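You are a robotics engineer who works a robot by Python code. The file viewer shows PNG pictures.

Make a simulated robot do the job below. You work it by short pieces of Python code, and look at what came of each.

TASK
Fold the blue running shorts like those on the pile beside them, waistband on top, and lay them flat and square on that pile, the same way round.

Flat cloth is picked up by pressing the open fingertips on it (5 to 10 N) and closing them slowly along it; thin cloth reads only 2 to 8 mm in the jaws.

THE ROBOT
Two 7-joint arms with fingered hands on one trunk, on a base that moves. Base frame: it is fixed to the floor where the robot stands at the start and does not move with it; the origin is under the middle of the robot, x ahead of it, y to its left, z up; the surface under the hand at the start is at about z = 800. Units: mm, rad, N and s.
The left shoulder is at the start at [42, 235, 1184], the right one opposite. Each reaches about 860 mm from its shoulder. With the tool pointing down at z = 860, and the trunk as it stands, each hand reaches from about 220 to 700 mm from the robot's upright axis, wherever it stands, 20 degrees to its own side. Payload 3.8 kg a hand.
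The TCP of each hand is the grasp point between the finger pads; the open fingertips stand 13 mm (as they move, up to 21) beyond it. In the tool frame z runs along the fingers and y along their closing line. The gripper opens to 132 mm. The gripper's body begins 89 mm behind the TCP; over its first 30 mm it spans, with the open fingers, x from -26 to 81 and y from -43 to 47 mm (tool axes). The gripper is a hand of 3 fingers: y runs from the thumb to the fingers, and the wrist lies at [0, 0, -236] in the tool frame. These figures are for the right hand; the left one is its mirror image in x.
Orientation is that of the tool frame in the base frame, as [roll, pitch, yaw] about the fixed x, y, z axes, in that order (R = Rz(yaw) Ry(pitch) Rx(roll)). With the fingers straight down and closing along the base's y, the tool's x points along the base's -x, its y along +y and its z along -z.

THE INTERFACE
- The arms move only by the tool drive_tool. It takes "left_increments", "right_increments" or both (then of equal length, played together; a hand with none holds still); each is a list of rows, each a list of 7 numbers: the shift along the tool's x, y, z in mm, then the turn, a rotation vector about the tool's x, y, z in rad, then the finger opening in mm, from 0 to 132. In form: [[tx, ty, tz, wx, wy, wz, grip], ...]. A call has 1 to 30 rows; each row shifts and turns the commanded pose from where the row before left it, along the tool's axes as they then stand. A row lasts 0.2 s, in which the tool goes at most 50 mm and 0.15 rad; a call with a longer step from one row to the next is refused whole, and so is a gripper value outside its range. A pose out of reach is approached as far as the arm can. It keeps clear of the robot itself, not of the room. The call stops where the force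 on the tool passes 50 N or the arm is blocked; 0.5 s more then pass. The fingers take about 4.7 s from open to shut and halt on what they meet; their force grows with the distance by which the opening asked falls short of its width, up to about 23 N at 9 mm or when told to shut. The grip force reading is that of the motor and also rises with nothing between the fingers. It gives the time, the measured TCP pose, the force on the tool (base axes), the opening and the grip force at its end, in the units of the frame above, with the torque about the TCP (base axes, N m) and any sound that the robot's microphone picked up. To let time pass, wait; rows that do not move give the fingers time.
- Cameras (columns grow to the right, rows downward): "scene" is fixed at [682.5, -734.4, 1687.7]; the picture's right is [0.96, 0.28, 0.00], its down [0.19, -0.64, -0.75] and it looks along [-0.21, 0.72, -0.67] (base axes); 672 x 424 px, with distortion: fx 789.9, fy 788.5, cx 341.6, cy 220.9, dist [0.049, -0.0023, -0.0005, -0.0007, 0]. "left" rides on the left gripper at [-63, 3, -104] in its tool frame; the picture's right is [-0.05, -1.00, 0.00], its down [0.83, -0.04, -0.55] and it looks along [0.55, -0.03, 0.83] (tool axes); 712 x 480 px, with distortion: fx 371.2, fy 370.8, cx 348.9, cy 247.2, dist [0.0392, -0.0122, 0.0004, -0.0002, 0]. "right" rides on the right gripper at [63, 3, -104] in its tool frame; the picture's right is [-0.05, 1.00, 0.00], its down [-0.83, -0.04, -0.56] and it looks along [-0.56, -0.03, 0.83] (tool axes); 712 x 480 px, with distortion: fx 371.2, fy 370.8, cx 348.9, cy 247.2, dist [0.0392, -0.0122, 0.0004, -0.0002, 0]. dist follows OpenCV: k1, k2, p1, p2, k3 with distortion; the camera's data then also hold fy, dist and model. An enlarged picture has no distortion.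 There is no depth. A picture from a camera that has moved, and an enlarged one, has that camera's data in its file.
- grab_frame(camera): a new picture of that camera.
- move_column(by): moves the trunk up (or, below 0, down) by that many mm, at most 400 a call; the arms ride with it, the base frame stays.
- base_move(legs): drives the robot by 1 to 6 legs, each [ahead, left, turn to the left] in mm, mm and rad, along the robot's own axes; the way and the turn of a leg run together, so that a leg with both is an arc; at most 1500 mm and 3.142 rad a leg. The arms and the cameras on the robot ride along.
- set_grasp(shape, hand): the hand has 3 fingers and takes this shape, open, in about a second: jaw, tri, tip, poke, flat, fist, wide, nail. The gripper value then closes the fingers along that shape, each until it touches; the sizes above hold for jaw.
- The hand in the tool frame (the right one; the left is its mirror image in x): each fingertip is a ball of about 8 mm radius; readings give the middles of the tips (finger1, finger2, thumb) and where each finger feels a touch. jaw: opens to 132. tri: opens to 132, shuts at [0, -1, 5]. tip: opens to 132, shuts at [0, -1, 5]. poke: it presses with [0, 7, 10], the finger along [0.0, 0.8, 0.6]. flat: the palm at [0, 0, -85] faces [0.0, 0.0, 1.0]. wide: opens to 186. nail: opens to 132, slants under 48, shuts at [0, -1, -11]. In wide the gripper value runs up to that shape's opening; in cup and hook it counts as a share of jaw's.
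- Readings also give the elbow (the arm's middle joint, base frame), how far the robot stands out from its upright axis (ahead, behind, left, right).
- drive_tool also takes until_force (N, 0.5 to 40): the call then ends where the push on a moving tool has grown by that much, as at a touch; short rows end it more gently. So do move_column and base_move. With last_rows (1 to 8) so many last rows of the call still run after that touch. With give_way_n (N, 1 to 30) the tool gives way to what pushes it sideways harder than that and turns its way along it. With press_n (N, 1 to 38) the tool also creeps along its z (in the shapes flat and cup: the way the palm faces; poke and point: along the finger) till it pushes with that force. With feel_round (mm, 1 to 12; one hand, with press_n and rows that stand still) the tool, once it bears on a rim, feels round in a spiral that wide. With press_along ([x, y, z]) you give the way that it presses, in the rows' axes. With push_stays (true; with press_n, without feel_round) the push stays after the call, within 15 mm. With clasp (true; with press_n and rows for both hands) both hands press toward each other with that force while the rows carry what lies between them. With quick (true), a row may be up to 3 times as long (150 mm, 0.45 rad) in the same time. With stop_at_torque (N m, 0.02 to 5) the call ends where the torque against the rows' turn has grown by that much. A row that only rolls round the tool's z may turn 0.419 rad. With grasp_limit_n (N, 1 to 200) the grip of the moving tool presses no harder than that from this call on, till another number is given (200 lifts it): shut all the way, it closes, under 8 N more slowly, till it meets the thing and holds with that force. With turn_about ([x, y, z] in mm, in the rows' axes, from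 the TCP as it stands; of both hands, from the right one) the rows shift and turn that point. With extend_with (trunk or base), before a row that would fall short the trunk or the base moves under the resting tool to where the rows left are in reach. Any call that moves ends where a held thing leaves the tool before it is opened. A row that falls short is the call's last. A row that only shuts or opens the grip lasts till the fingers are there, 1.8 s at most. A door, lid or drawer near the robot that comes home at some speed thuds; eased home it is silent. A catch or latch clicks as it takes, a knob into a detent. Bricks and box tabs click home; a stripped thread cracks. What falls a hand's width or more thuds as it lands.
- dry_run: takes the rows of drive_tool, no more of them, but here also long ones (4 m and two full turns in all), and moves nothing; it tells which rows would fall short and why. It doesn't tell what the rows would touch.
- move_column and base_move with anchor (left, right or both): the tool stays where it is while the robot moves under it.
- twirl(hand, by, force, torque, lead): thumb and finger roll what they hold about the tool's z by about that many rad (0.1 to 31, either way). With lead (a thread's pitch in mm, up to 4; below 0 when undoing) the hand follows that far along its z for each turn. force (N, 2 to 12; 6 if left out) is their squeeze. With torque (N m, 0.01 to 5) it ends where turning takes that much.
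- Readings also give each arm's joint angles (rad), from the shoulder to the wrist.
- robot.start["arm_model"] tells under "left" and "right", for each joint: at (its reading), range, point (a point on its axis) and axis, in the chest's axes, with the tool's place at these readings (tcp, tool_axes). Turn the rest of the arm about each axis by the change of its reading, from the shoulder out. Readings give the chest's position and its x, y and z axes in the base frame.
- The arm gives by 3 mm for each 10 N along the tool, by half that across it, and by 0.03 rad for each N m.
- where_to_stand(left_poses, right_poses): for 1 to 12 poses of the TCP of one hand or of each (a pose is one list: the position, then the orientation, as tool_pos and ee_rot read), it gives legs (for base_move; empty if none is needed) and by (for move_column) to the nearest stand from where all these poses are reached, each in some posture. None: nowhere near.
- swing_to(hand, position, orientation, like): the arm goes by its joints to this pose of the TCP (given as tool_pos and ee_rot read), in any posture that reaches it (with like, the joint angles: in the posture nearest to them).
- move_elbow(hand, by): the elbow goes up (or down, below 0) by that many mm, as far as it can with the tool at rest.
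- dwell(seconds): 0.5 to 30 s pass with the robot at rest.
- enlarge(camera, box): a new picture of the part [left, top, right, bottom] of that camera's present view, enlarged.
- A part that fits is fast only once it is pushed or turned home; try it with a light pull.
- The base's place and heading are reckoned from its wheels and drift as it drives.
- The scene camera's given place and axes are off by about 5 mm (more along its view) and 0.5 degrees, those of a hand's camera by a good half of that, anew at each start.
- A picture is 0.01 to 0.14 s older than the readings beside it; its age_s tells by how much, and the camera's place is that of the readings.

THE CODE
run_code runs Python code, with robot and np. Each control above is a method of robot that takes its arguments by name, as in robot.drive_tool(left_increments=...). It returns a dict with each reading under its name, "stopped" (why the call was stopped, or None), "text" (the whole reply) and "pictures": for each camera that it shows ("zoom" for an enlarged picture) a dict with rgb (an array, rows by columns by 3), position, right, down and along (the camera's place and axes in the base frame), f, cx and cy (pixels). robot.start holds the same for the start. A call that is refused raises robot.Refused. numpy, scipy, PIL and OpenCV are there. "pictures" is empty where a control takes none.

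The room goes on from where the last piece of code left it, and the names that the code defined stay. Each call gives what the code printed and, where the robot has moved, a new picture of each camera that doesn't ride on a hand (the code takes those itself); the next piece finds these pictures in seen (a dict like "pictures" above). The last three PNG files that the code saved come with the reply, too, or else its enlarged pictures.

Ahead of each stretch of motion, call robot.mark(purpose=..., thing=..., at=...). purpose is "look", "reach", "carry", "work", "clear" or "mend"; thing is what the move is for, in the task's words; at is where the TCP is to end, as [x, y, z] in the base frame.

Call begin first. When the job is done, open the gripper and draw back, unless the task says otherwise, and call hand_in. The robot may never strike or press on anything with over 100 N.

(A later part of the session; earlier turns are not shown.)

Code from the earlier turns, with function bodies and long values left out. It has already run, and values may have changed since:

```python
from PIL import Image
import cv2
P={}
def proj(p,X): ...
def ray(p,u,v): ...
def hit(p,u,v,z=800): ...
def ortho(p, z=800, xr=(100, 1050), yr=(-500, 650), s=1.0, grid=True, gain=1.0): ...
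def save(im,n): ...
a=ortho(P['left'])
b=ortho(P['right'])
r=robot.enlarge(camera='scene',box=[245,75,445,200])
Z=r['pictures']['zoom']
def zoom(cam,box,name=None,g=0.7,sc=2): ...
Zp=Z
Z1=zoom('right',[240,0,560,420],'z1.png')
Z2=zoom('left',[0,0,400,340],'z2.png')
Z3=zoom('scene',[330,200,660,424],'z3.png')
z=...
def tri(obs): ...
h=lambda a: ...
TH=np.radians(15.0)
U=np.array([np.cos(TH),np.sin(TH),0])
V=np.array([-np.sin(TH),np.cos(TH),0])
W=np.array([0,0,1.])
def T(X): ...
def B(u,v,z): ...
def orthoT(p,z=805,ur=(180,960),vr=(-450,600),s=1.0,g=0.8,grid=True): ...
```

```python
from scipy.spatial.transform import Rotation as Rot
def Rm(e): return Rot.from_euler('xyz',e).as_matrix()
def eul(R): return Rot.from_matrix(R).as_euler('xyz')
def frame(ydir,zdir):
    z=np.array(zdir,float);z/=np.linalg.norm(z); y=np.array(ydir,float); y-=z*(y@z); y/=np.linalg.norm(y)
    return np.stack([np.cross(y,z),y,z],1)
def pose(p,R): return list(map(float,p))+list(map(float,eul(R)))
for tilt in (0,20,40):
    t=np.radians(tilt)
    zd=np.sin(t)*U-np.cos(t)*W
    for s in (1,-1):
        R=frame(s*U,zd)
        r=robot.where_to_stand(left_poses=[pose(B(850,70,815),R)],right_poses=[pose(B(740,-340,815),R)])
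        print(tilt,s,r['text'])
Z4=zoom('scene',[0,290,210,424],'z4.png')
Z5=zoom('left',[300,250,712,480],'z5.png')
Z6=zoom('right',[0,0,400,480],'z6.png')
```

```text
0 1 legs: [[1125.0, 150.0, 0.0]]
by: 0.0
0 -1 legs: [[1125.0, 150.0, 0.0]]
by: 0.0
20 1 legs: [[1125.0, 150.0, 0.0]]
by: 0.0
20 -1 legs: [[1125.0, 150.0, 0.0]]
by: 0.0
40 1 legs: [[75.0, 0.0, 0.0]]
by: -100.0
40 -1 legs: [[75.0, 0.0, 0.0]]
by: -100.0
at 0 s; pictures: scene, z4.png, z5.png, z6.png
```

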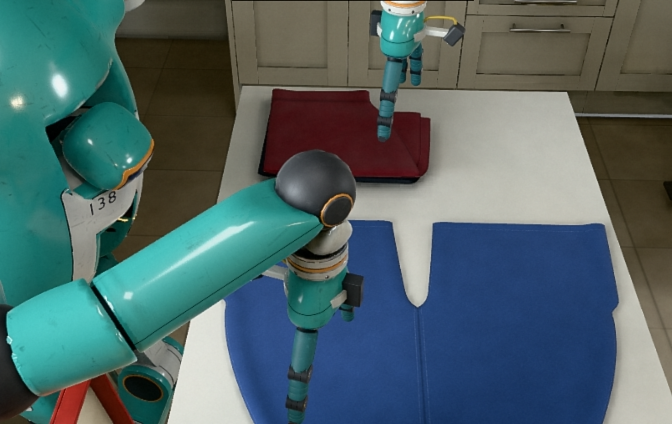

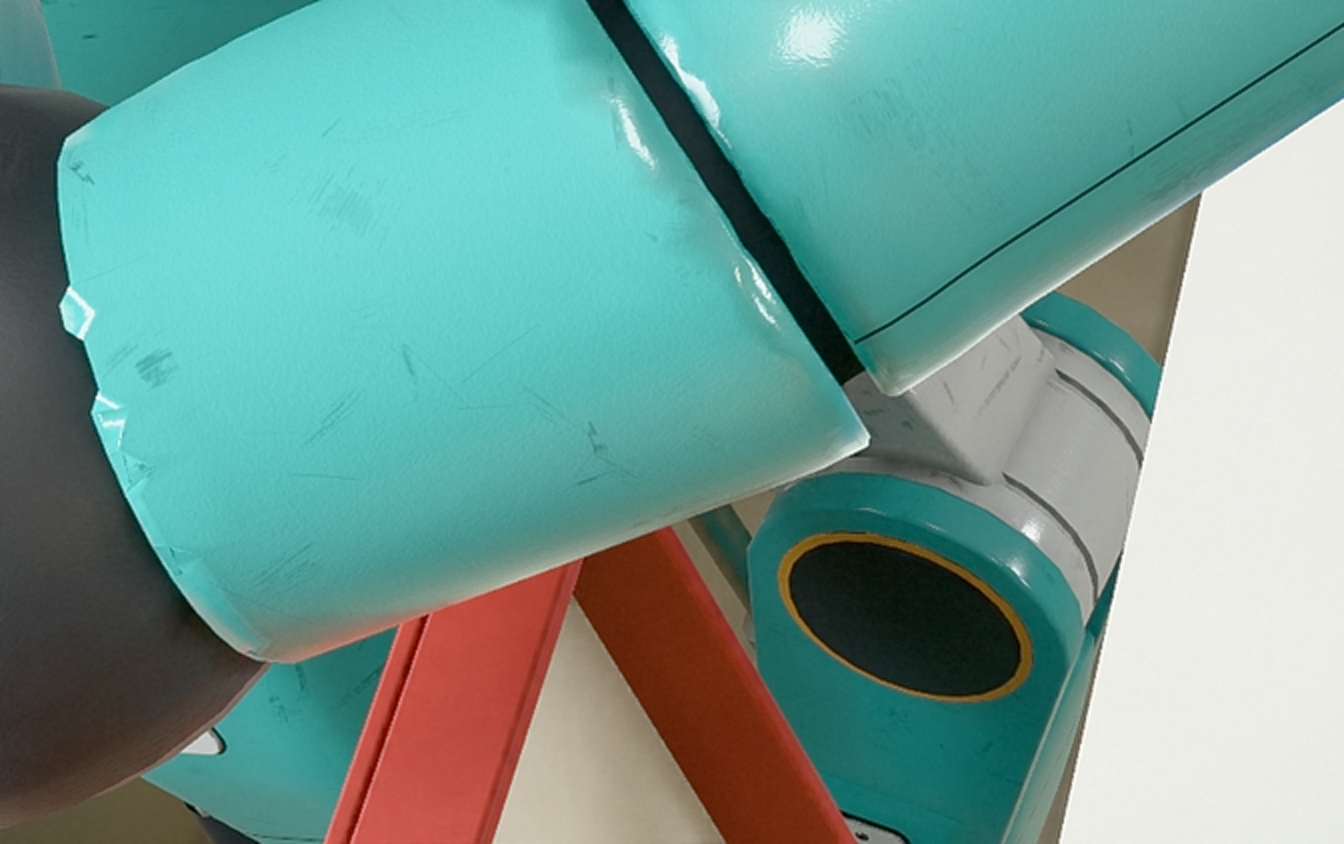

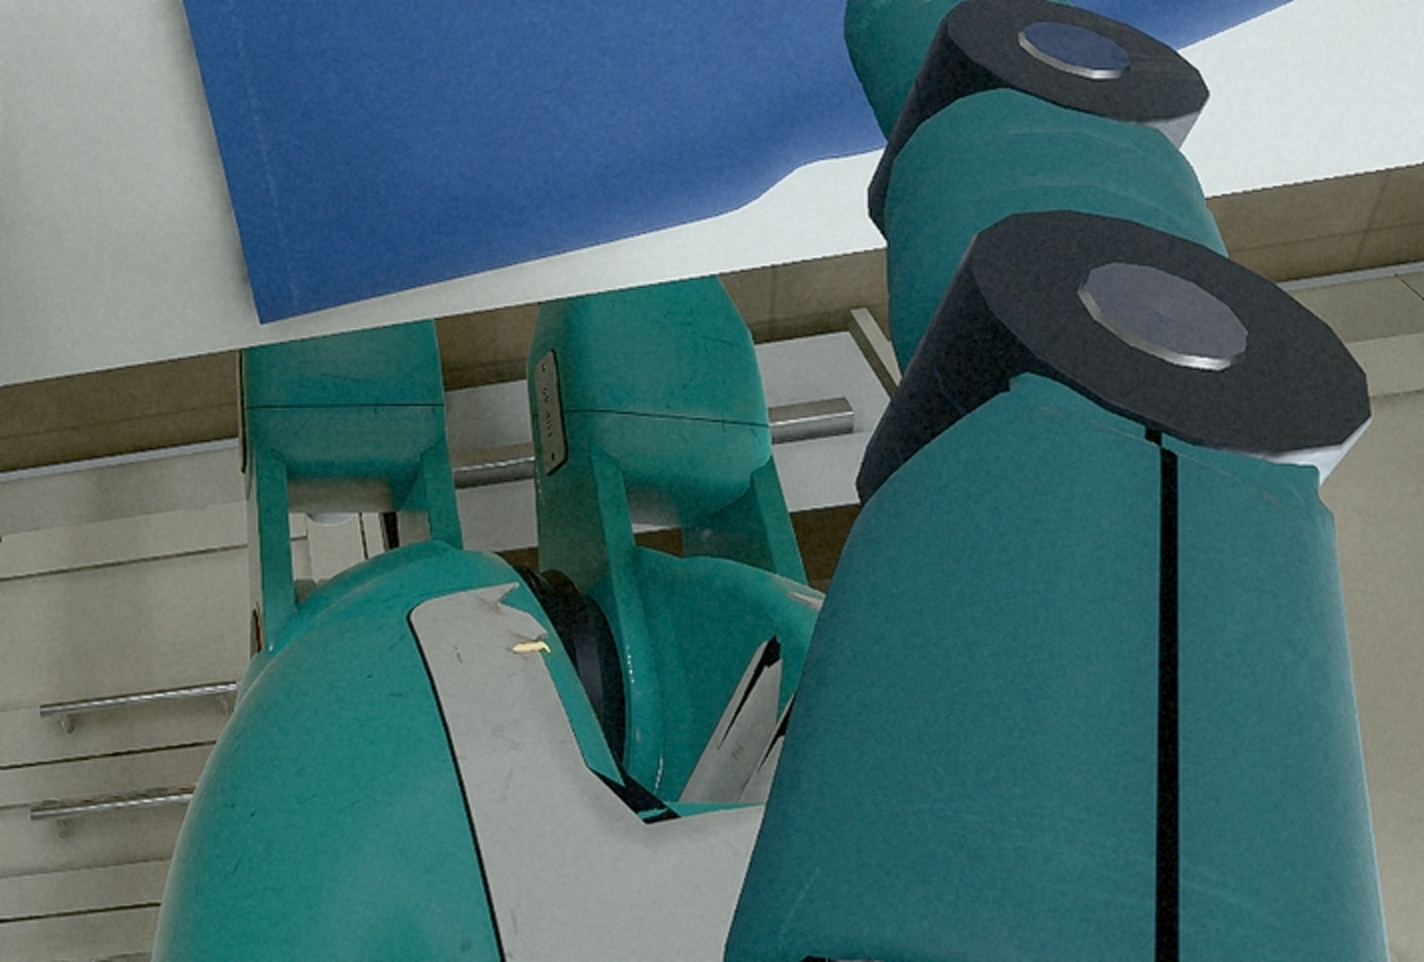

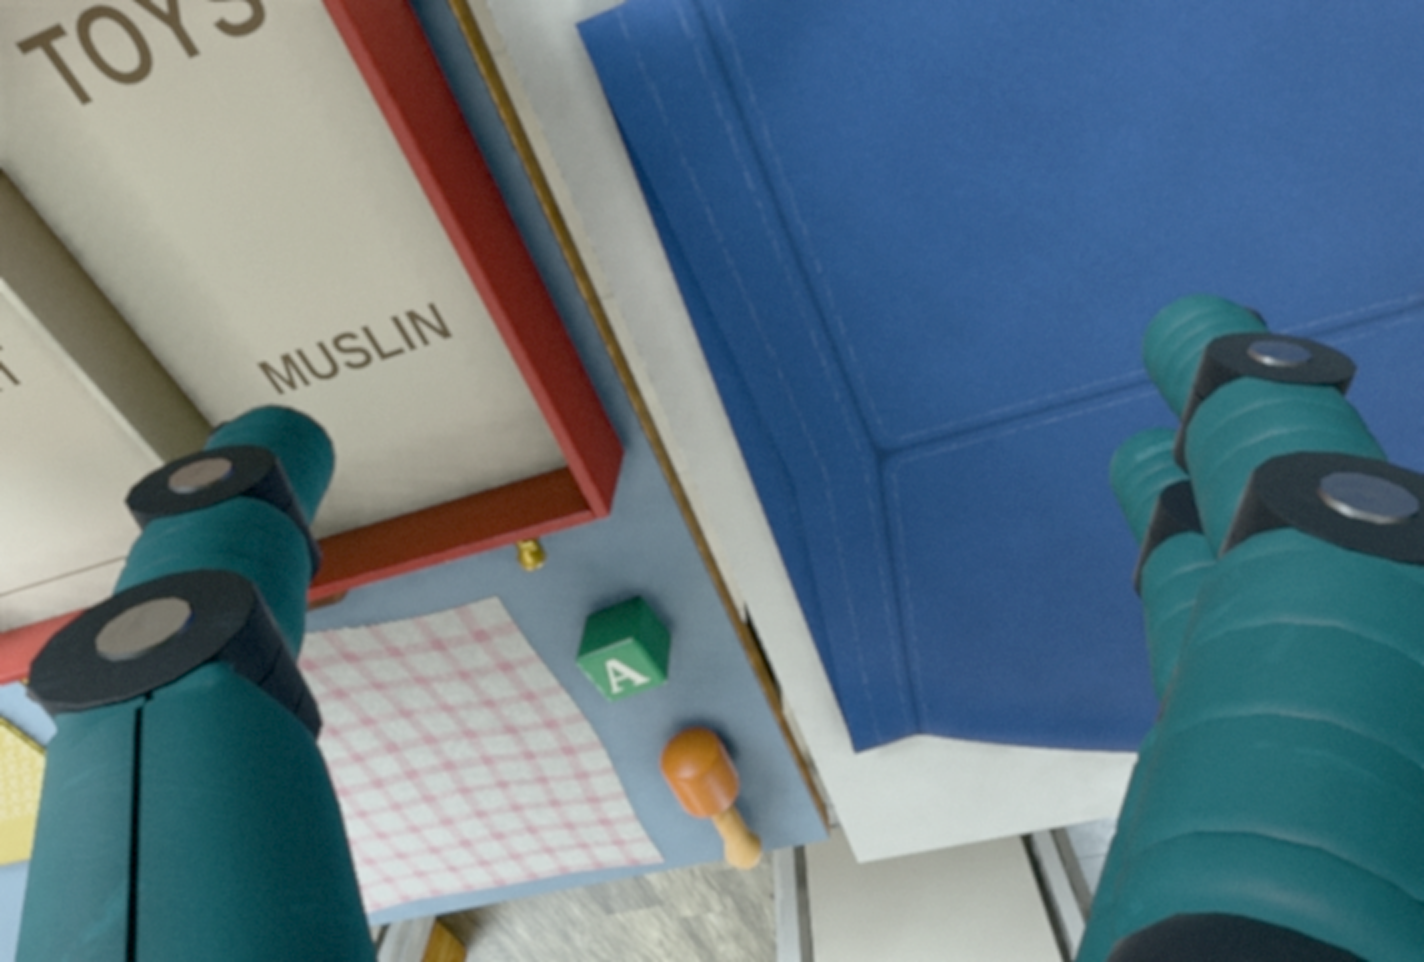

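```python
def hitv(p,u,v,vv):
    d=ray(p,u,v); t=(vv-p['position']@V)/(d@V); return p['position']+t*d
b=T(hit(Z6,h(622),h(452),800)); print('box bottom corner',b)
print('box top corner',T(hitv(Z6,h(608),h(515),b[1])), T(hitv(Z6,h(345),h(0),b[1])))
print('box bottom',T(hit(Z6,h(410),h(0),800)))
for n,q in [('inner corner',(577,597)),('inner side',(722,843)),('rim corner',(670,528)),('rim side',(855,843))]:
    print(n,T(hitv(Z4,h(q[0]),h(q[1]),b[1]-5)).round())
print('knee',T(hitv(Z4,h(905),h(615),-130)).round(), )
AM=robot.start['arm_model']
CH0=(np.array(robot.start['chest position']),np.array(robot.start['chest axes']).T)
print(CH0)
def fk(side,q,ch=CH0):
    m=AM[side]; R=np.eye(3); t=np.zeros(3); pts=[];ax=[]
    for i in range(7):
        p=np.array(m['point'][i]);a=np.array(m['axis'][i]);a=a/np.linalg.norm(a)
        pts.append(R@p+t);ax.append(R@a)
        Ri=Rot.from_rotvec(a*(q[i]-m['at'][i])).as_matrix()
        t=R@(p-Ri@p)+t; R=R@Ri
    tcp=R@np.array(m['tcp'])+t; Rt=R@np.array(m['tool_axes']).T
    c,Rc=ch
    return c+Rc@tcp, Rc@Rt, np.array([c+Rc@p for p in pts]), np.array([Rc@a for a in ax])
for s in ('left','right'):
    p,R,pts,_=fk(s,robot.start[s+'_joint angles']); print(p.round(1),eul(R).round(3)); print(pts.round())
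```

```text
box bottom corner [ 521.41790726 -423.02639534  800.        ]
box top corner [ 523.08905175 -423.02639534  848.43615092] [ 338.88774225 -423.02639534  848.703466  ]
box bottom [ 339.0146995  -422.72742812  800.        ]
inner corner [ 217. -428. 1063.]
inner side [ 227. -428.  998.]
rim corner [ 235. -428. 1080.]
rim side [ 249. -428.  998.]
knee [ 135. -130.  651.]
(array([-1.5000e+00, -2.0000e-01,  1.1684e+03]), array([[ 0.9784,  0.    ,  0.2067],
       [ 0.    ,  1.    ,  0.    ],
       [-0.2067,  0.    ,  0.9784]]))
[ 486.4  215.9 1056.9] [-3.14   0.005  3.14 ]
[[  18.  174. 1164.]
 [  42.  235. 1184.]
 [ 109.  302. 1207.]
 [ 284.  436. 1263.]
 [ 364.  378. 1278.]
 [ 485.  216. 1293.]
 [ 485.  216. 1238.]]
[ 504.5 -214.9  996.6] [-3.139 -0.007 -3.14 ]
[[  18. -174. 1164.]
 [  42. -238. 1177.]
 [ 115. -301. 1175.]
 [ 304. -427. 1174.]
 [ 385. -371. 1193.]
 [ 506. -214. 1233.]
 [ 506. -214. 1178.]]
at 0 s; pictures: none, as the robot has not moved
```

```python
from scipy.optimize import least_squares
def chest(du=0,dv=0,dth=0,ch=CH0):
    Rz=Rot.from_euler('z',dth).as_matrix()
    return (Rz@ch[0]+B(du,dv,0),Rz@ch[1])
def swivel(side,pts):
    S,E,Wr=pts[1],pts[3],pts[5]
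    n=(Wr-S)/np.linalg.norm(Wr-S); e=E-S-n*((E-S)@n)
    up=W-n*(W@n);up/=np.linalg.norm(up); out=np.cross(up,n)*(1 if side=='left' else -1)
    return np.arctan2(e@up,e@out)
def ik(side,p,R,q0,sw=None,ch=CH0):
    rg=np.array(AM[side]['range'])
    def f(q):
        a,Ra,pts,_=fk(side,q,ch)
        r=[(a-p),200*Rot.from_matrix(Ra@R.T).as_rotvec()]
        if sw is None: r.append(0.5*(q-q0))
        else: r.append([50*(swivel(side,pts)-sw)])
        return np.concatenate(r)
    s=least_squares(f,np.clip(q0,rg[:,0]+1e-3,rg[:,1]-1e-3),bounds=(rg[:,0],rg[:,1]))
    return s.x,np.linalg.norm(s.fun[:6])
LID=np.array([B(u+ (1085-z)*0.17,v,z) for z in np.linspace(840,1088,14) for v in np.linspace(-420,-800,20) for u in (195,215,238)])
def segd(Pts,a,b):
    t=np.clip((Pts-a)@(b-a)/((b-a)@(b-a)),0,1); return np.linalg.norm(Pts-(a+t[:,None]*(b-a)),axis=1).min()
def lidclear(q,ch=CH0):
    a,R,pts,_=fk('right',q,ch)
    return round(min(segd(LID,pts[1],pts[3])-55,segd(LID,pts[3],pts[5])-48,segd(LID,pts[5],a-89*R[:,2])-50,segd(LID,a-104*R[:,2],a-104*R[:,2]+70*R[:,0])-25))
qR0=np.array(robot.start['right_joint angles']);qL0=np.array(robot.start['left_joint angles'])
print('sw now',np.degrees(swivel('right',fk('right',qR0)[2])),np.degrees(swivel('left',fk('left',qL0)[2])),lidclear(qR0))
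Rg=frame(-U,-W)
for du,dv,dth in [(0,0,0),(0,100,0),(0,100,0.26),(0,150,0)]:
    ch=chest(du,dv,dth)
    print('base',du,dv,dth)
    for sw in (0,20,40,60):
        out=[]
        for pt in [(390,-325,810),(330,-325,950),(480,-325,960),(600,-325,815)]:
            q0=qR0.copy();q0[6]=0.6
            q,e=ik('right',B(*pt),Rg,q0,np.radians(sw),ch)
            out.append((lidclear(q,ch),round(e)))
            if pt[0]==390: qq=q
        print('  sw',sw,out,qq.round(2))
d=robot.dry_run(right_increments=[[0,0,100,0,0,0,132]]); print(d)
```

```text
sw now -9.309905307125916 5.791383619634704 32
base 0 0 0
  sw 0 [(-45, 0), (47, 0), (45, 0), (92, 11)] [ 1.23  1.02 -1.19  1.76 -1.81  1.4   0.74]
  sw 20 [(-1, 0), (65, 0), (99, 0), (92, 11)] [ 1.56  1.05 -1.66  1.76 -1.62  1.11  0.79]
  sw 40 [(40, 0), (65, 0), (144, 0), (92, 11)] [ 1.87  0.97 -2.11  1.76 -1.41  0.83  0.77]
  sw 60 [(76, 0), (65, 1), (179, 0), (92, 11)] [ 2.09  0.8  -2.47  1.75 -1.1   0.56  0.63]
base 0 100 0
  sw 0 [(-26, 0), (51, 0), (50, 0), (141, 25)] [ 1.11  1.13 -1.05  1.62 -1.77  1.39  0.45]
  sw 20 [(3, 0), (65, 0), (108, 0), (141, 25)] [ 1.46  1.2  -1.58  1.63 -1.56  1.13  0.48]
  sw 40 [(41, 0), (65, 0), (151, 0), (141, 25)] [ 1.8   1.13 -2.1   1.62 -1.32  0.86  0.44]
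  sw 60 [(77, 0), (67, 3), (183, 0), (142, 25)] [ 2.03  0.96 -2.51  1.61 -0.97  0.62  0.27]
base 0 100 0.26
  sw 0 [(-41, 0), (47, 0), (42, 0), (78, 0)] [ 0.52  1.38 -0.52  1.84 -1.81  1.41  0.52]
  sw 20 [(-3, 0), (65, 0), (112, 0), (90, 0)] [ 0.98  1.56 -1.18  1.86 -1.64  1.12  0.57]
  sw 40 [(45, 0), (65, 0), (163, 0), (113, 0)] [ 1.76  1.53 -2.16  1.86 -1.47  0.81  0.56]
  sw 60 [(72, 1), (65, 0), (179, 2), (139, 0)] [ 2.03  1.4  -2.57  1.84 -1.31  0.63  0.51]
base 0 150 0
  sw 0 [(8, 0), (61, 0), (72, 0), (167, 35)] [ 1.07  1.16 -0.99  1.51 -1.75  1.39  0.29]
  sw 20 [(22, 0), (65, 0), (119, 0), (167, 35)] [ 1.4   1.24 -1.53  1.51 -1.52  1.14  0.31]
  sw 40 [(51, 0), (65, 0), (156, 0), (167, 35)] [ 1.75  1.18 -2.07  1.51 -1.26  0.88  0.26]
  sw 60 [(82, 0), (67, 3), (185, 0), (168, 35)] [ 1.98  1.03 -2.51  1.5  -0.89  0.66  0.09]
{'stopped': None, 'text': 'every row is in reach\nright fingertips at the last pose, as now bent (base frame): [[492.0, -141.0, 892.0], [516.0, -140.0, 891.0], [504.0, -289.0, 893.0]]', 'every row is in reach': '', 'right fingertips at the last pose, as now bent (base frame)': [[492.0, -141.0, 892.0], [516.0, -140.0, 891.0], [504.0, -289.0, 893.0]], 'pictures': {}}
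at 0 s; pictures: scene
```

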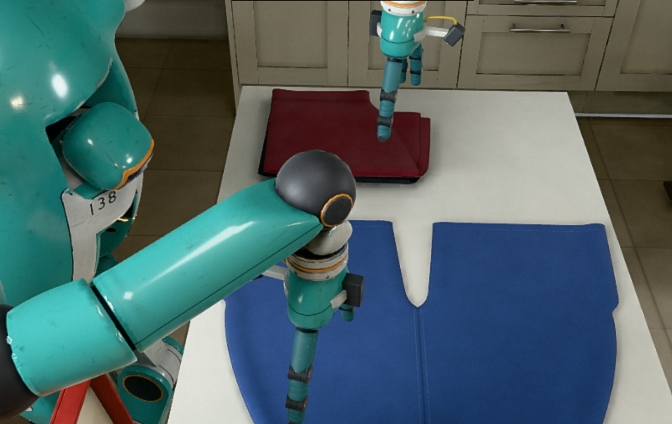

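```python
from scipy.spatial.transform import Slerp
from scipy.interpolate import PchipInterpolator, CubicSpline
S=dict(robot.start)
def upd(r,show=True):
    global S
    S.update({k:v for k,v in r.items() if k!='pictures'})
    if show:
        print('t',r.get('time_s'),'stopped',r.get('stopped'))
        for s in ('left','right'):
            print(' ',s,'uvz',T(S[s+'_tool_pos']).round(1),'zdir',T(Rm(S[s+'_ee_rot'])[:,2]).round(2),'ydir',T(Rm(S[s+'_ee_rot'])[:,1]).round(2),'F',T(S[s+'_contact_force']).round(1),'w',S[s+'_width'],'gf',S[s+'_finger_force'],'elbow',T(S[s+'_elbow']).round())
        ch=CH(); q=np.array(S['right_joint angles'])
        print('  lid clear',lidclear(q,ch),'sw',np.degrees([swivel(s,fk(s,S[s+'_joint angles'],ch)[2]) for s in('left','right')]).round(),'chest',S['chest position'])
    return r
def CH(): return (np.array(S['chest position']),np.array(S['chest axes']).T)
def cur(s): return np.array(S[s+'_tool_pos'],float),Rm(S[s+'_ee_rot'])
def torows(p0,R0,ps,Rs,gs):
    rows=[]
    for p,R,g in zip(ps,Rs,gs):
        rows.append([*map(float,R0.T@(p-p0)),*map(float,Rot.from_matrix(R0.T@R).as_rotvec()),float(g)]); p0,R0=p,R
    return rows
def ease(n,k=0.6):
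    t=np.arange(1,n+1)/n; return (1-k)*t+k*(0.5-0.5*np.cos(np.pi*t))
def path(s,wps,n,g,ts=None,k=0.6):
    """wps: list of (uvz, R or None); smooth path from the present pose"""
    p0,R0=cur(s); Ps=[p0];Rs=[R0]
    for p,R in wps:
        Ps.append(B(*p)); Rs.append(Rs[-1] if R is None else R)
    Ps=np.array(Ps)
    if ts is None:
        d=np.linalg.norm(np.diff(Ps,axis=0),axis=1)+1e-3; ts=np.r_[0,np.cumsum(d)]/d.sum()
    else: ts=np.r_[0,ts]
    t=np.clip(ease(n,k),0,1); ts[-1]=1.0
    ps=PchipInterpolator(ts,Ps)(t); rs=Slerp(ts,Rot.from_matrix(np.array(Rs)))(t).as_matrix()
    gs=np.full(n,g) if np.isscalar(g) else g
    rows=torows(p0,R0,ps,rs,gs)
    a=np.array(rows); m=(np.linalg.norm(a[:,:3],axis=1).max(),np.linalg.norm(a[:,3:6],axis=1).max())
    assert m[0]<=50 and m[1]<=0.15,m
    return rows
def L3(x): return [float(a) for a in B(*x)]
robot.mark(purpose='reach',thing='blue running shorts (near side seam)',at=L3((400,-330,815)))
r=upd(robot.move_elbow(hand='right',by=150))
lr=path('left',[((297,55,900),Rg)],18,46,k=0.5); rr=path('right',[((398,-330,930),Rg)],18,46,k=0.5)
print(robot.dry_run(left_increments=lr,right_increments=rr)['text'])
```

```text
t 2.0 stopped None
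  left uvz [ 525.7   82.3 1056.9] zdir [ 0. -0. -1.] ydir [ 0.26  0.96 -0.  ] F [ 0.1 -0.1  0. ] w 131.8 gf 0.1 elbow [ 387.  347. 1263.]
  right uvz [ 431.6 -337.8  996.6] zdir [-0.01  0.   -1.  ] ydir [ 0.26  0.97 -0.  ] F [0.1 0.2 0.2] w 131.8 gf 0.1 elbow [ 175. -458. 1321.]
  lid clear 138 sw [ 6. 32.] chest [-1.3, -0.3, 1168.3]
every row is in reach
left fingertips at the last pose, as now bent (base frame): [[198.0, 122.0, 895.0], [204.0, 99.0, 895.0], [345.0, 149.0, 896.0]]
right fingertips at the last pose, as now bent (base frame): [[402.0, -246.0, 925.0], [396.0, -223.0, 925.0], [543.0, -196.0, 926.0]]
at 2 s; pictures: scene
```

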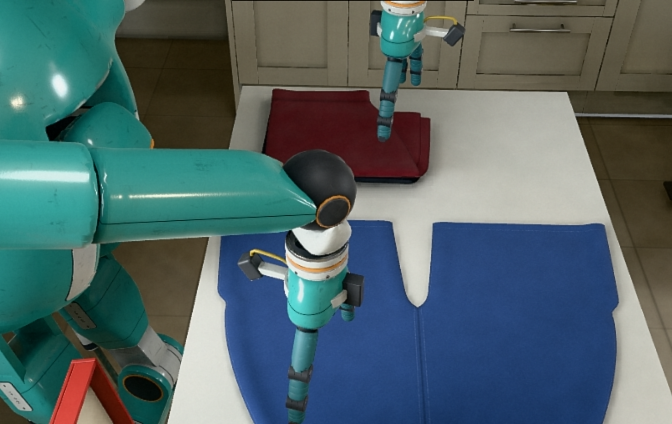

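```python
Pscene1=seen['scene']
lr=path('left',[((297,55,890),Rg)],18,46,k=0.5); rr=path('right',[((398,-330,930),Rg)],18,46,k=0.5)
r=upd(robot.drive_tool(left_increments=lr,right_increments=rr))
print(r['text'])
def grab(c): return robot.grab_frame(camera=c)['pictures'][c]
def big(p,g=0.8,sc=1.4): return cv2.resize((255*(p['rgb']/255.)**g).astype(np.uint8),None,fx=sc,fy=sc,interpolation=cv2.INTER_CUBIC)
pl,pr=grab('left'),grab('right')
save(np.hstack([big(pl),big(pr)]),'h.png')
save(np.hstack([orthoT(pl,ur=(200,600),vr=(-200,200),s=2),orthoT(pr,ur=(200,600),vr=(-450,-50),s=2)]),'o.png')
```

```text
t 6.1 stopped None
  left uvz [295.9  55.1 890.1] zdir [ 0. -0. -1.] ydir [-1. -0. -0.] F [-0.2  0.1 -0.1] w 45.8 gf 0.0 elbow [ 407.  324. 1197.]
  right uvz [ 398.4 -330.1  930. ] zdir [ 0. -0. -1.] ydir [-1. -0. -0.] F [-0.1  0.2  0.3] w 44.7 gf 0.1 elbow [ 168. -486. 1275.]
  lid clear 92 sw [10. 26.] chest [-1.9, -0.3, 1168.7]
time_s: 6.1
left_tool_pos: [271.6, 129.8, 890.1]
left_ee_rot: [-3.141, -0.002, -1.306]
left_contact_force: [-0.2, 0.0, -0.1]
left_torque: [0.0, -0.01, -0.02]
left_width: 45.8
left_finger_force: 0.0
left_shape: jaw
left_fingertips: [[-11.9, 31.3, 4.5], [11.8, 30.3, 4.9], [0.2, -32.1, 4.0]]
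left_joint angles: [1.62, 1.035, -1.51, 2.478, -1.737, 1.346, 2.066]
left_elbow: [309.1, 418.0, 1197.0]
right_tool_pos: [470.3, -215.7, 930.0]
right_ee_rot: [-3.14, -0.004, -1.309]
right_contact_force: [-0.2, 0.2, 0.3]
right_torque: [-0.02, -0.02, 0.0]
right_width: 44.7
right_finger_force: 0.1
right_shape: jaw
right_fingertips: [[12.4, 31.6, 5.6], [-11.9, 30.5, 5.5], [-0.6, -32.5, 3.5]]
right_joint angles: [1.925, 1.148, -1.822, 1.815, -1.337, 1.173, 0.702]
right_elbow: [288.1, -425.9, 1275.0]
left joints allow a turn about the tool's z of: [5.061, -0.873]
right joints allow a turn about the tool's z of: [2.618, -3.665]
trunk travel left (down, up): [-464.0, 18.0]
robot x, y, heading: [-0.2, -1.6, 0.002]
stands out: [540.0, 280.0, 490.0, 500.0]
chest position: [-1.9, -0.3, 1168.7]
chest axes: [[0.9788, 0.0, -0.2049], [0.0, 1.0, 0.0001], [0.2049, -0.0001, 0.9788]]
at 6 s; pictures: scene, h.png, o.png
```

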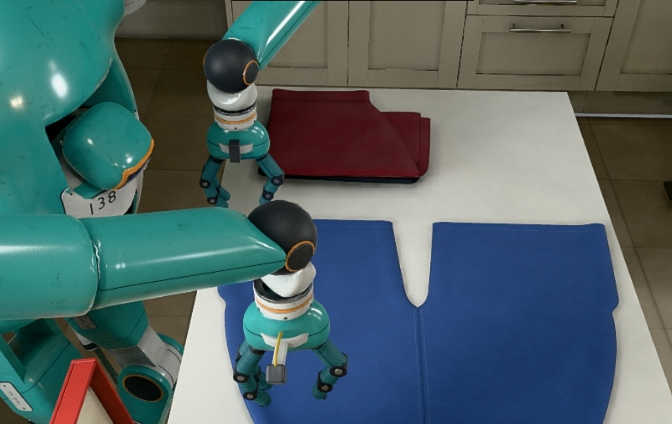

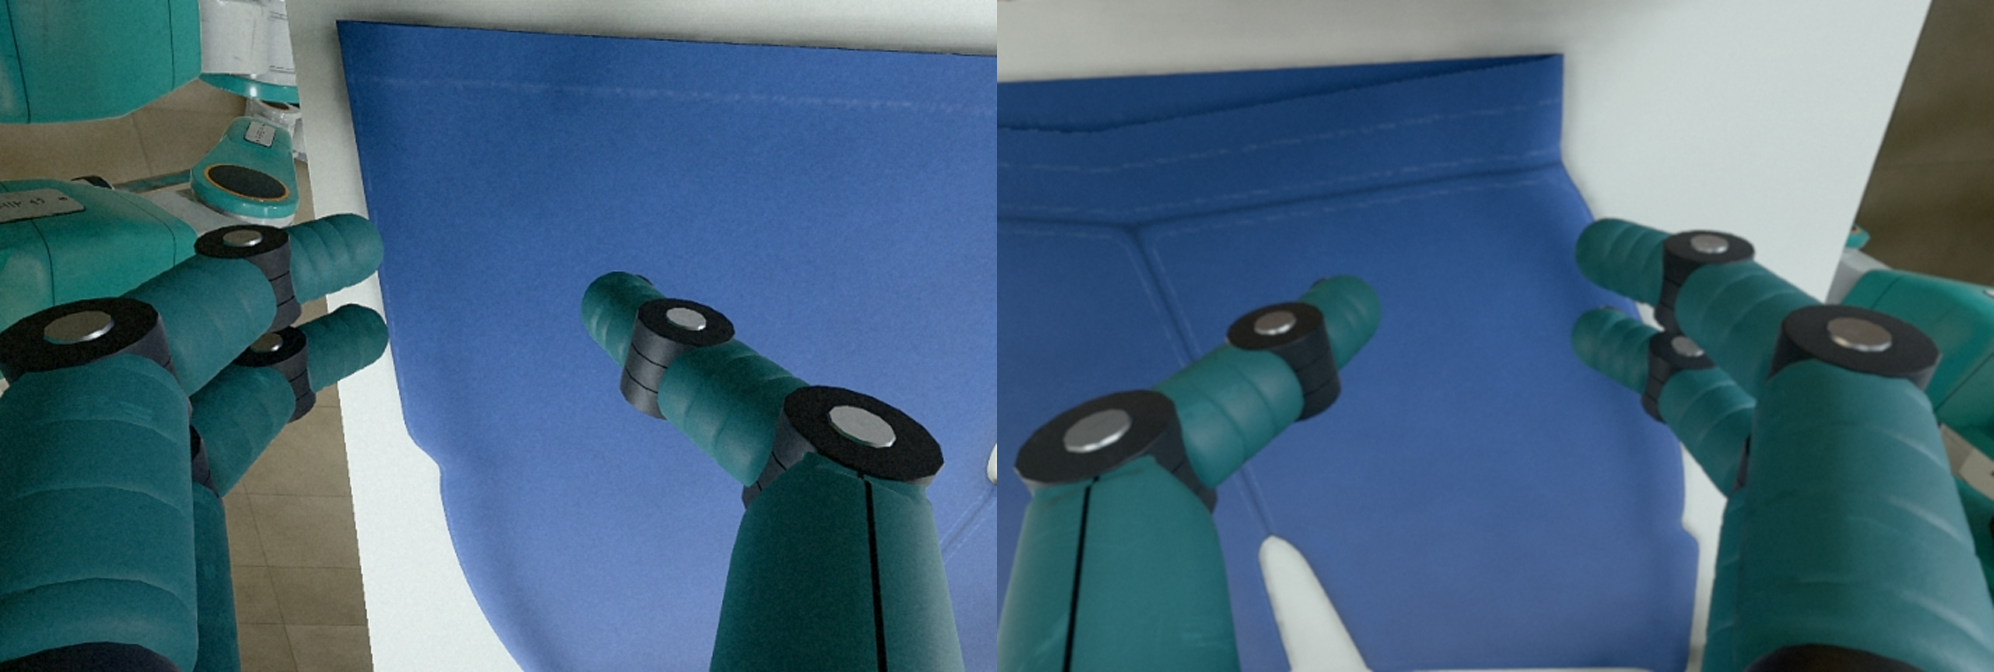

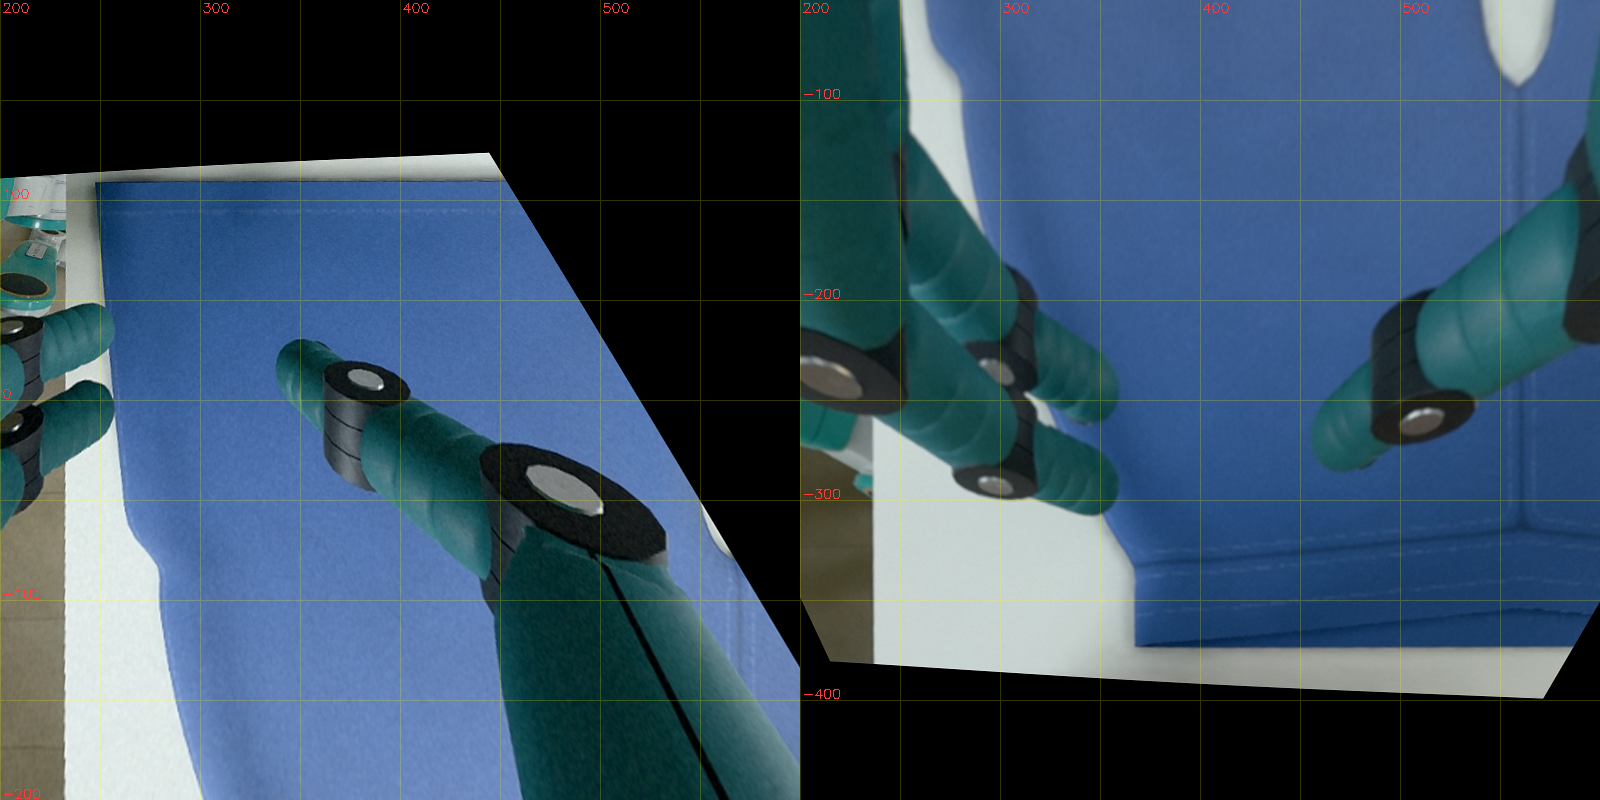

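```python
Zpile=zoom('scene',[245,75,445,200])
save(orthoT(Zpile,z=820,ur=(250,650),vr=(170,540),s=2.5,g=0.6),'pile.png')
r=upd(robot.move_elbow(hand='right',by=75))
lr=path('left',[((294,58,832),Rg)],5,46); rr=path('right',[((407,-334,832),Rg)],5,46)
r=upd(robot.drive_tool(left_increments=lr,right_increments=rr))
if not r['stopped'] and lidclear(np.array(S['right_joint angles']),CH())>15:
    z=[[0,0,0,0,0,0,46]]*7
    r=upd(robot.drive_tool(left_increments=z,right_increments=z,press_n=7)); print(r['text'])
pl,pr=grab('left'),grab('right')
save(np.hstack([big(pl),big(pr)]),'h.png')
```

```text
t 7.4 stopped None
  left uvz [296.4  55.1 890.2] zdir [ 0. -0. -1.] ydir [-1. -0. -0.] F [-0.1  0.   0. ] w 45.8 gf 0.0 elbow [ 407.  324. 1197.]
  right uvz [ 398.2 -329.5  929.7] zdir [-0. -0. -1.] ydir [-1.  0.  0.] F [-0.2  0.1 -0.1] w 44.7 gf 0.0 elbow [ 185. -428. 1350.]
  lid clear 122 sw [10. 50.] chest [-2.0, -0.3, 1168.8]
t 8.8 stopped None
  left uvz [294.5  58.2 832.2] zdir [-0.  0. -1.] ydir [-1.    0.01  0.  ] F [-0.1 -0.2  0.2] w 45.8 gf 0.1 elbow [ 407.  322. 1155.]
  right uvz [ 407.1 -334.7  832.1] zdir [ 0. -0. -1.] ydir [-1.   -0.01 -0.  ] F [-0.3 -0.   0.1] w 44.7 gf 0.0 elbow [ 215. -444. 1270.]
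  lid clear 66 sw [10. 45.] chest [-1.7, -0.2, 1168.8]
t 10.7 stopped None
  left uvz [294.4  57.7 817. ] zdir [-0.  0. -1.] ydir [-1.    0.01  0.  ] F [0.  0.5 3.2] w 45.8 gf 0.1 elbow [ 407.  321. 1143.]
  right uvz [ 407.6 -334.2  813.6] zdir [ 0. -0. -1.] ydir [-1.   -0.01 -0.  ] F [-0.1 -0.2  2.4] w 44.7 gf 0.0 elbow [ 221. -441. 1257.]
  lid clear 58 sw [ 9. 46.] chest [-2.1, 0.1, 1169.0]
time_s: 10.7
left_tool_pos: [269.4, 131.9, 817.0]
left_ee_rot: [3.14, 0.0, -1.314]
left_contact_force: [-0.1, 0.5, 3.2]
left_mean force: [-0.03, 0.0, 0.5]
left_torque: [-0.01, 0.03, 0.0]
left_width: 45.8
left_finger_force: 0.1
left_shape: jaw
left_fingertips: [[-11.9, 31.3, 4.5], [11.8, 30.3, 4.9], [0.2, -32.1, 4.0]]
left_joint angles: [1.459, 0.963, -1.62, 2.4, -1.977, 1.302, 2.063]
left_elbow: [310.0, 414.9, 1143.0]
right_tool_pos: [480.2, -217.3, 813.6]
right_ee_rot: [-3.14, -0.004, -1.304]
right_contact_force: [-0.1, -0.2, 2.4]
right_mean force: [-0.24, -0.02, 0.51]
right_torque: [-0.03, 0.05, 0.0]
right_width: 44.7
right_finger_force: 0.0
right_shape: jaw
right_fingertips: [[12.2, 31.2, 4.7], [-11.9, 30.5, 5.5], [-0.6, -32.5, 3.5]]
right_joint angles: [1.936, 0.913, -2.215, 1.674, -1.269, 0.771, 0.653]
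right_elbow: [328.0, -368.9, 1257.0]
left joints allow a turn about the tool's z of: [5.76, -1.222]
right joints allow a turn about the tool's z of: [2.443, -3.665]
trunk travel left (down, up): [-464.0, 18.0]
robot x, y, heading: [-0.2, -1.6, 0.002]
stands out: [560.0, 280.0, 490.0, 450.0]
chest position: [-2.1, 0.1, 1169.0]
chest axes: [[0.9789, 0.0, -0.2042], [0.0, 1.0, -0.0001], [0.2042, 0.0, 0.9789]]
at 11 s; pictures: scene, pile.png, h.png
```

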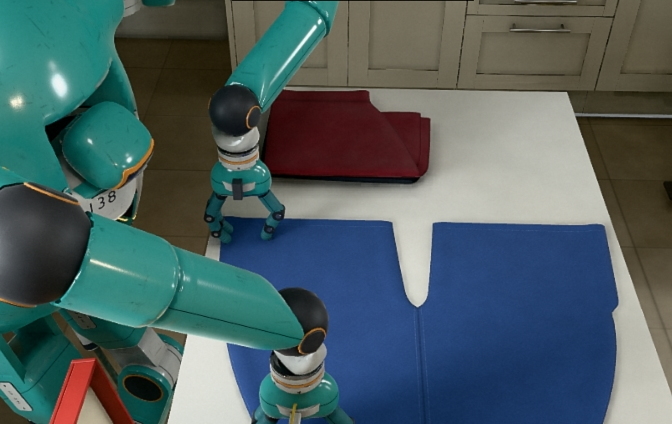

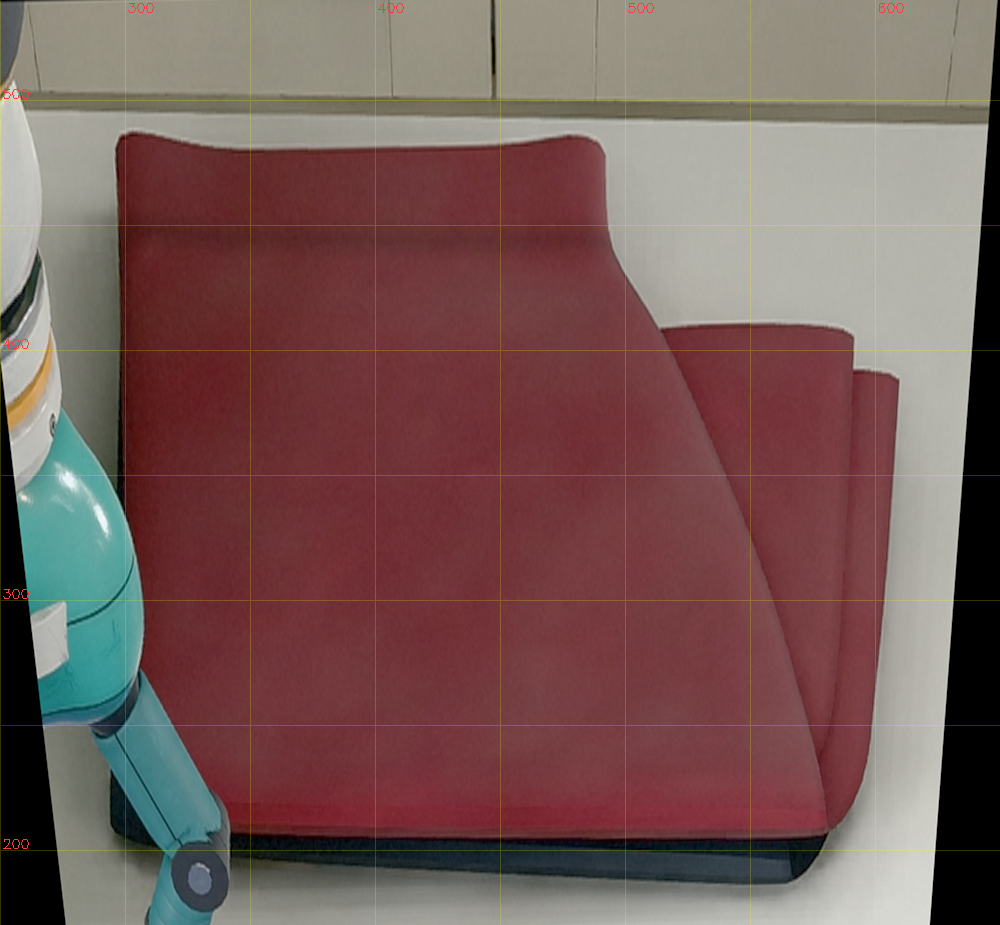

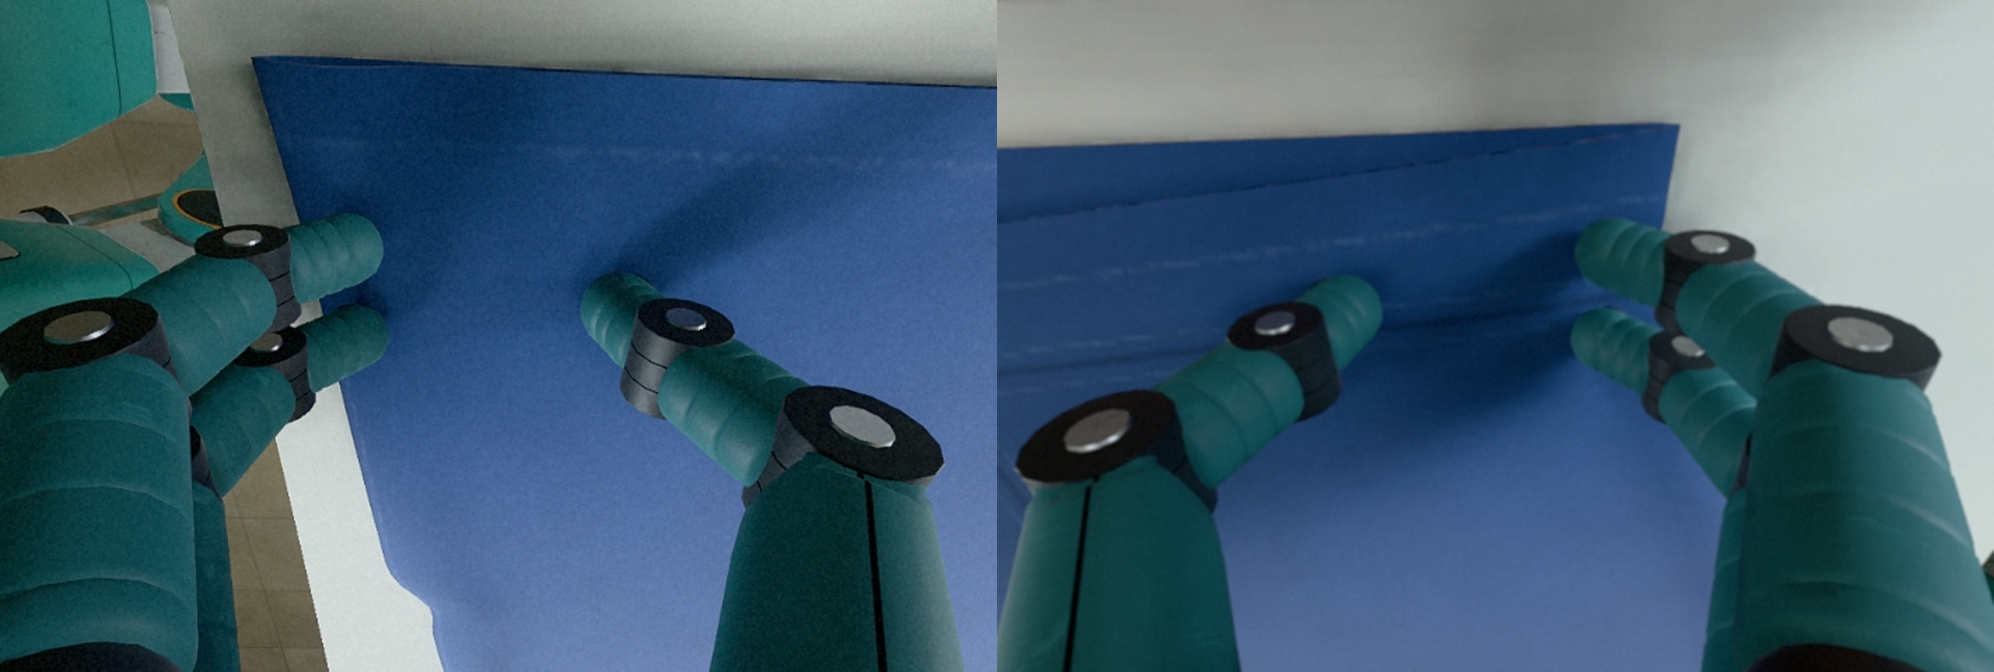

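```python
robot.mark(purpose='work',thing='blue running shorts (pinch the near side seam)',at=L3((407,-334,812)))
gs=[46]*5+list(np.linspace(42,0,12))+[0,0]
z=[[0,0,0,0,0,0,float(g)] for g in gs]
r=upd(robot.drive_tool(left_increments=z,right_increments=z,press_n=7)); print(r['text'])
pl,pr=grab('left'),grab('right')
save(np.hstack([big(pl),big(pr)]),'h.png')
```

```text
t 17.1 stopped None
  left uvz [294.2  57.2 817.5] zdir [-0. -0. -1.] ydir [-1.    0.01  0.  ] F [ 0.5 -1.4  7.5] w 10.7 gf 23.2 elbow [ 406.  321. 1143.]
  right uvz [ 407.4 -333.4  810.8] zdir [ 0. -0. -1.] ydir [-1.   -0.01 -0.  ] F [-0.7  1.2  7.4] w 9.9 gf 23.3 elbow [ 221. -441. 1255.]
  lid clear 56 sw [ 9. 46.] chest [-2.6, 0.1, 1168.9]
time_s: 17.1
left_tool_pos: [269.4, 131.4, 817.5]
left_ee_rot: [3.141, -0.004, -1.316]
left_contact_force: [0.8, -1.2, 7.5]
left_mean force: [0.54, -0.48, 6.97]
left_torque: [-0.01, 0.04, -0.02]
left_width: 10.7
left_finger_force: 23.2
left_shape: jaw
left_fingertips: [[-11.9, 8.1, 2.8], [11.7, 7.2, 2.2], [-0.1, -8.2, 1.3]]
left_joint angles: [1.456, 0.965, -1.613, 2.4, -1.979, 1.304, 2.061]
left_elbow: [309.1, 415.1, 1142.8]
right_tool_pos: [479.8, -216.6, 810.8]
right_ee_rot: [-3.138, -0.002, -1.302]
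right_contact_force: [-1.0, 1.0, 7.4]
right_mean force: [-0.83, 0.15, 6.39]
right_torque: [-0.01, 0.01, 0.01]
right_width: 9.9
right_finger_force: 23.3
right_shape: jaw
right_fingertips: [[11.5, 9.3, 3.6], [-12.1, 9.6, 3.3], [0.4, -6.9, 0.9]]
right_joint angles: [1.929, 0.909, -2.213, 1.672, -1.276, 0.764, 0.656]
right_elbow: [327.9, -369.1, 1254.9]
left joints allow a turn about the tool's z of: [5.76, -1.222]
right joints allow a turn about the tool's z of: [2.443, -3.665]
trunk travel left (down, up): [-464.0, 18.0]
robot x, y, heading: [-0.2, -1.6, 0.002]
stands out: [540.0, 280.0, 490.0, 440.0]
chest position: [-2.6, 0.1, 1168.9]
chest axes: [[0.979, 0.0, -0.204], [0.0, 1.0, -0.0001], [0.204, 0.0001, 0.979]]
at 17 s; pictures: scene, h.png
```

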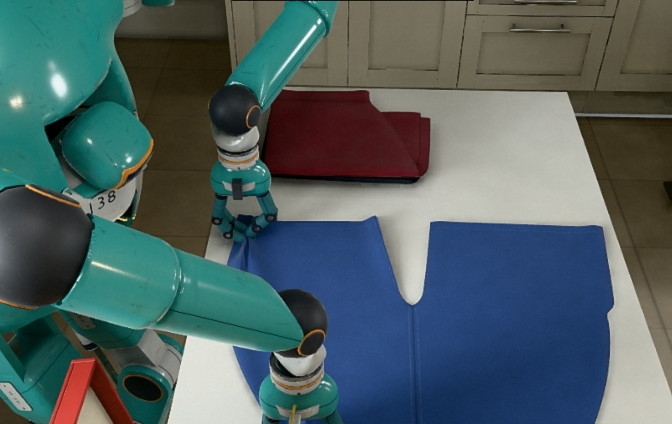

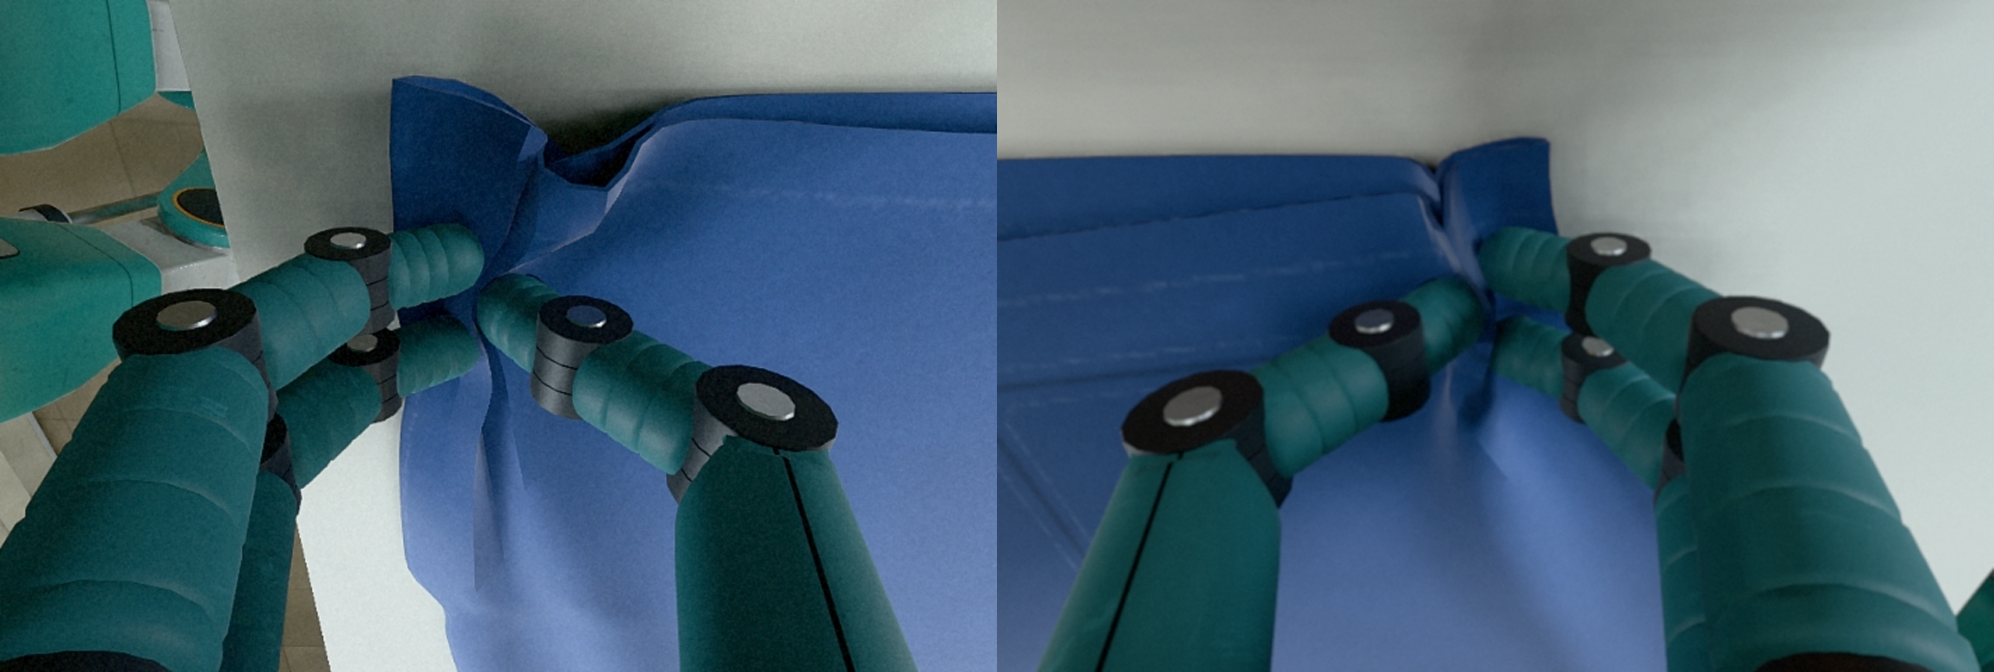

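```python
robot.mark(purpose='work',thing='blue running shorts (fold the near leg over the far leg)',at=L3((372,-330,930)))
lr=path('left',[((302,58,1010),None)],12,0); rr=path('right',[((372,-331,930),None)],12,0)
d=robot.dry_run(left_increments=lr,right_increments=rr); print(d['text'])
if 'every row' in d['text']:
    r=upd(robot.drive_tool(left_increments=lr,right_increments=rr))
    def look(ur=(180,960),vr=(-450,550),z=803):
        global pl,pr,ps
        pl,pr,ps=grab('left'),grab('right'),grab('scene')
        save(np.hstack([big(pl),big(pr)]),'h.png')
        save(np.hstack([orthoT(p,z=z,ur=ur,vr=vr) for p in (ps,pl,pr)]),'o.png')
    look(vr=(-450,250))
```

```text
every row is in reach
left fingertips at the last pose, as now bent (base frame): [[266.0, 143.0, 1004.0], [273.0, 121.0, 1004.0], [284.0, 136.0, 1006.0]]
right fingertips at the last pose, as now bent (base frame): [[440.0, -238.0, 924.0], [434.0, -215.0, 924.0], [452.0, -222.0, 926.0]]
t 19.9 stopped None
  left uvz [ 301.5   58.1 1008.3] zdir [-0.  0. -1.] ydir [-1.    0.01  0.  ] F [ 0.2 -0.6 -0.9] w 6.0 gf 23.5 elbow [ 387.  343. 1268.]
  right uvz [ 372.3 -332.4  928.1] zdir [ 0. -0. -1.] ydir [-1.   -0.01 -0.  ] F [ 0.1  0.7 -0.2] w 7.8 gf 22.5 elbow [ 161. -467. 1327.]
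  lid clear 99 sw [10. 40.] chest [-1.2, 0.0, 1168.0]
at 20 s; pictures: scene, h.png
```

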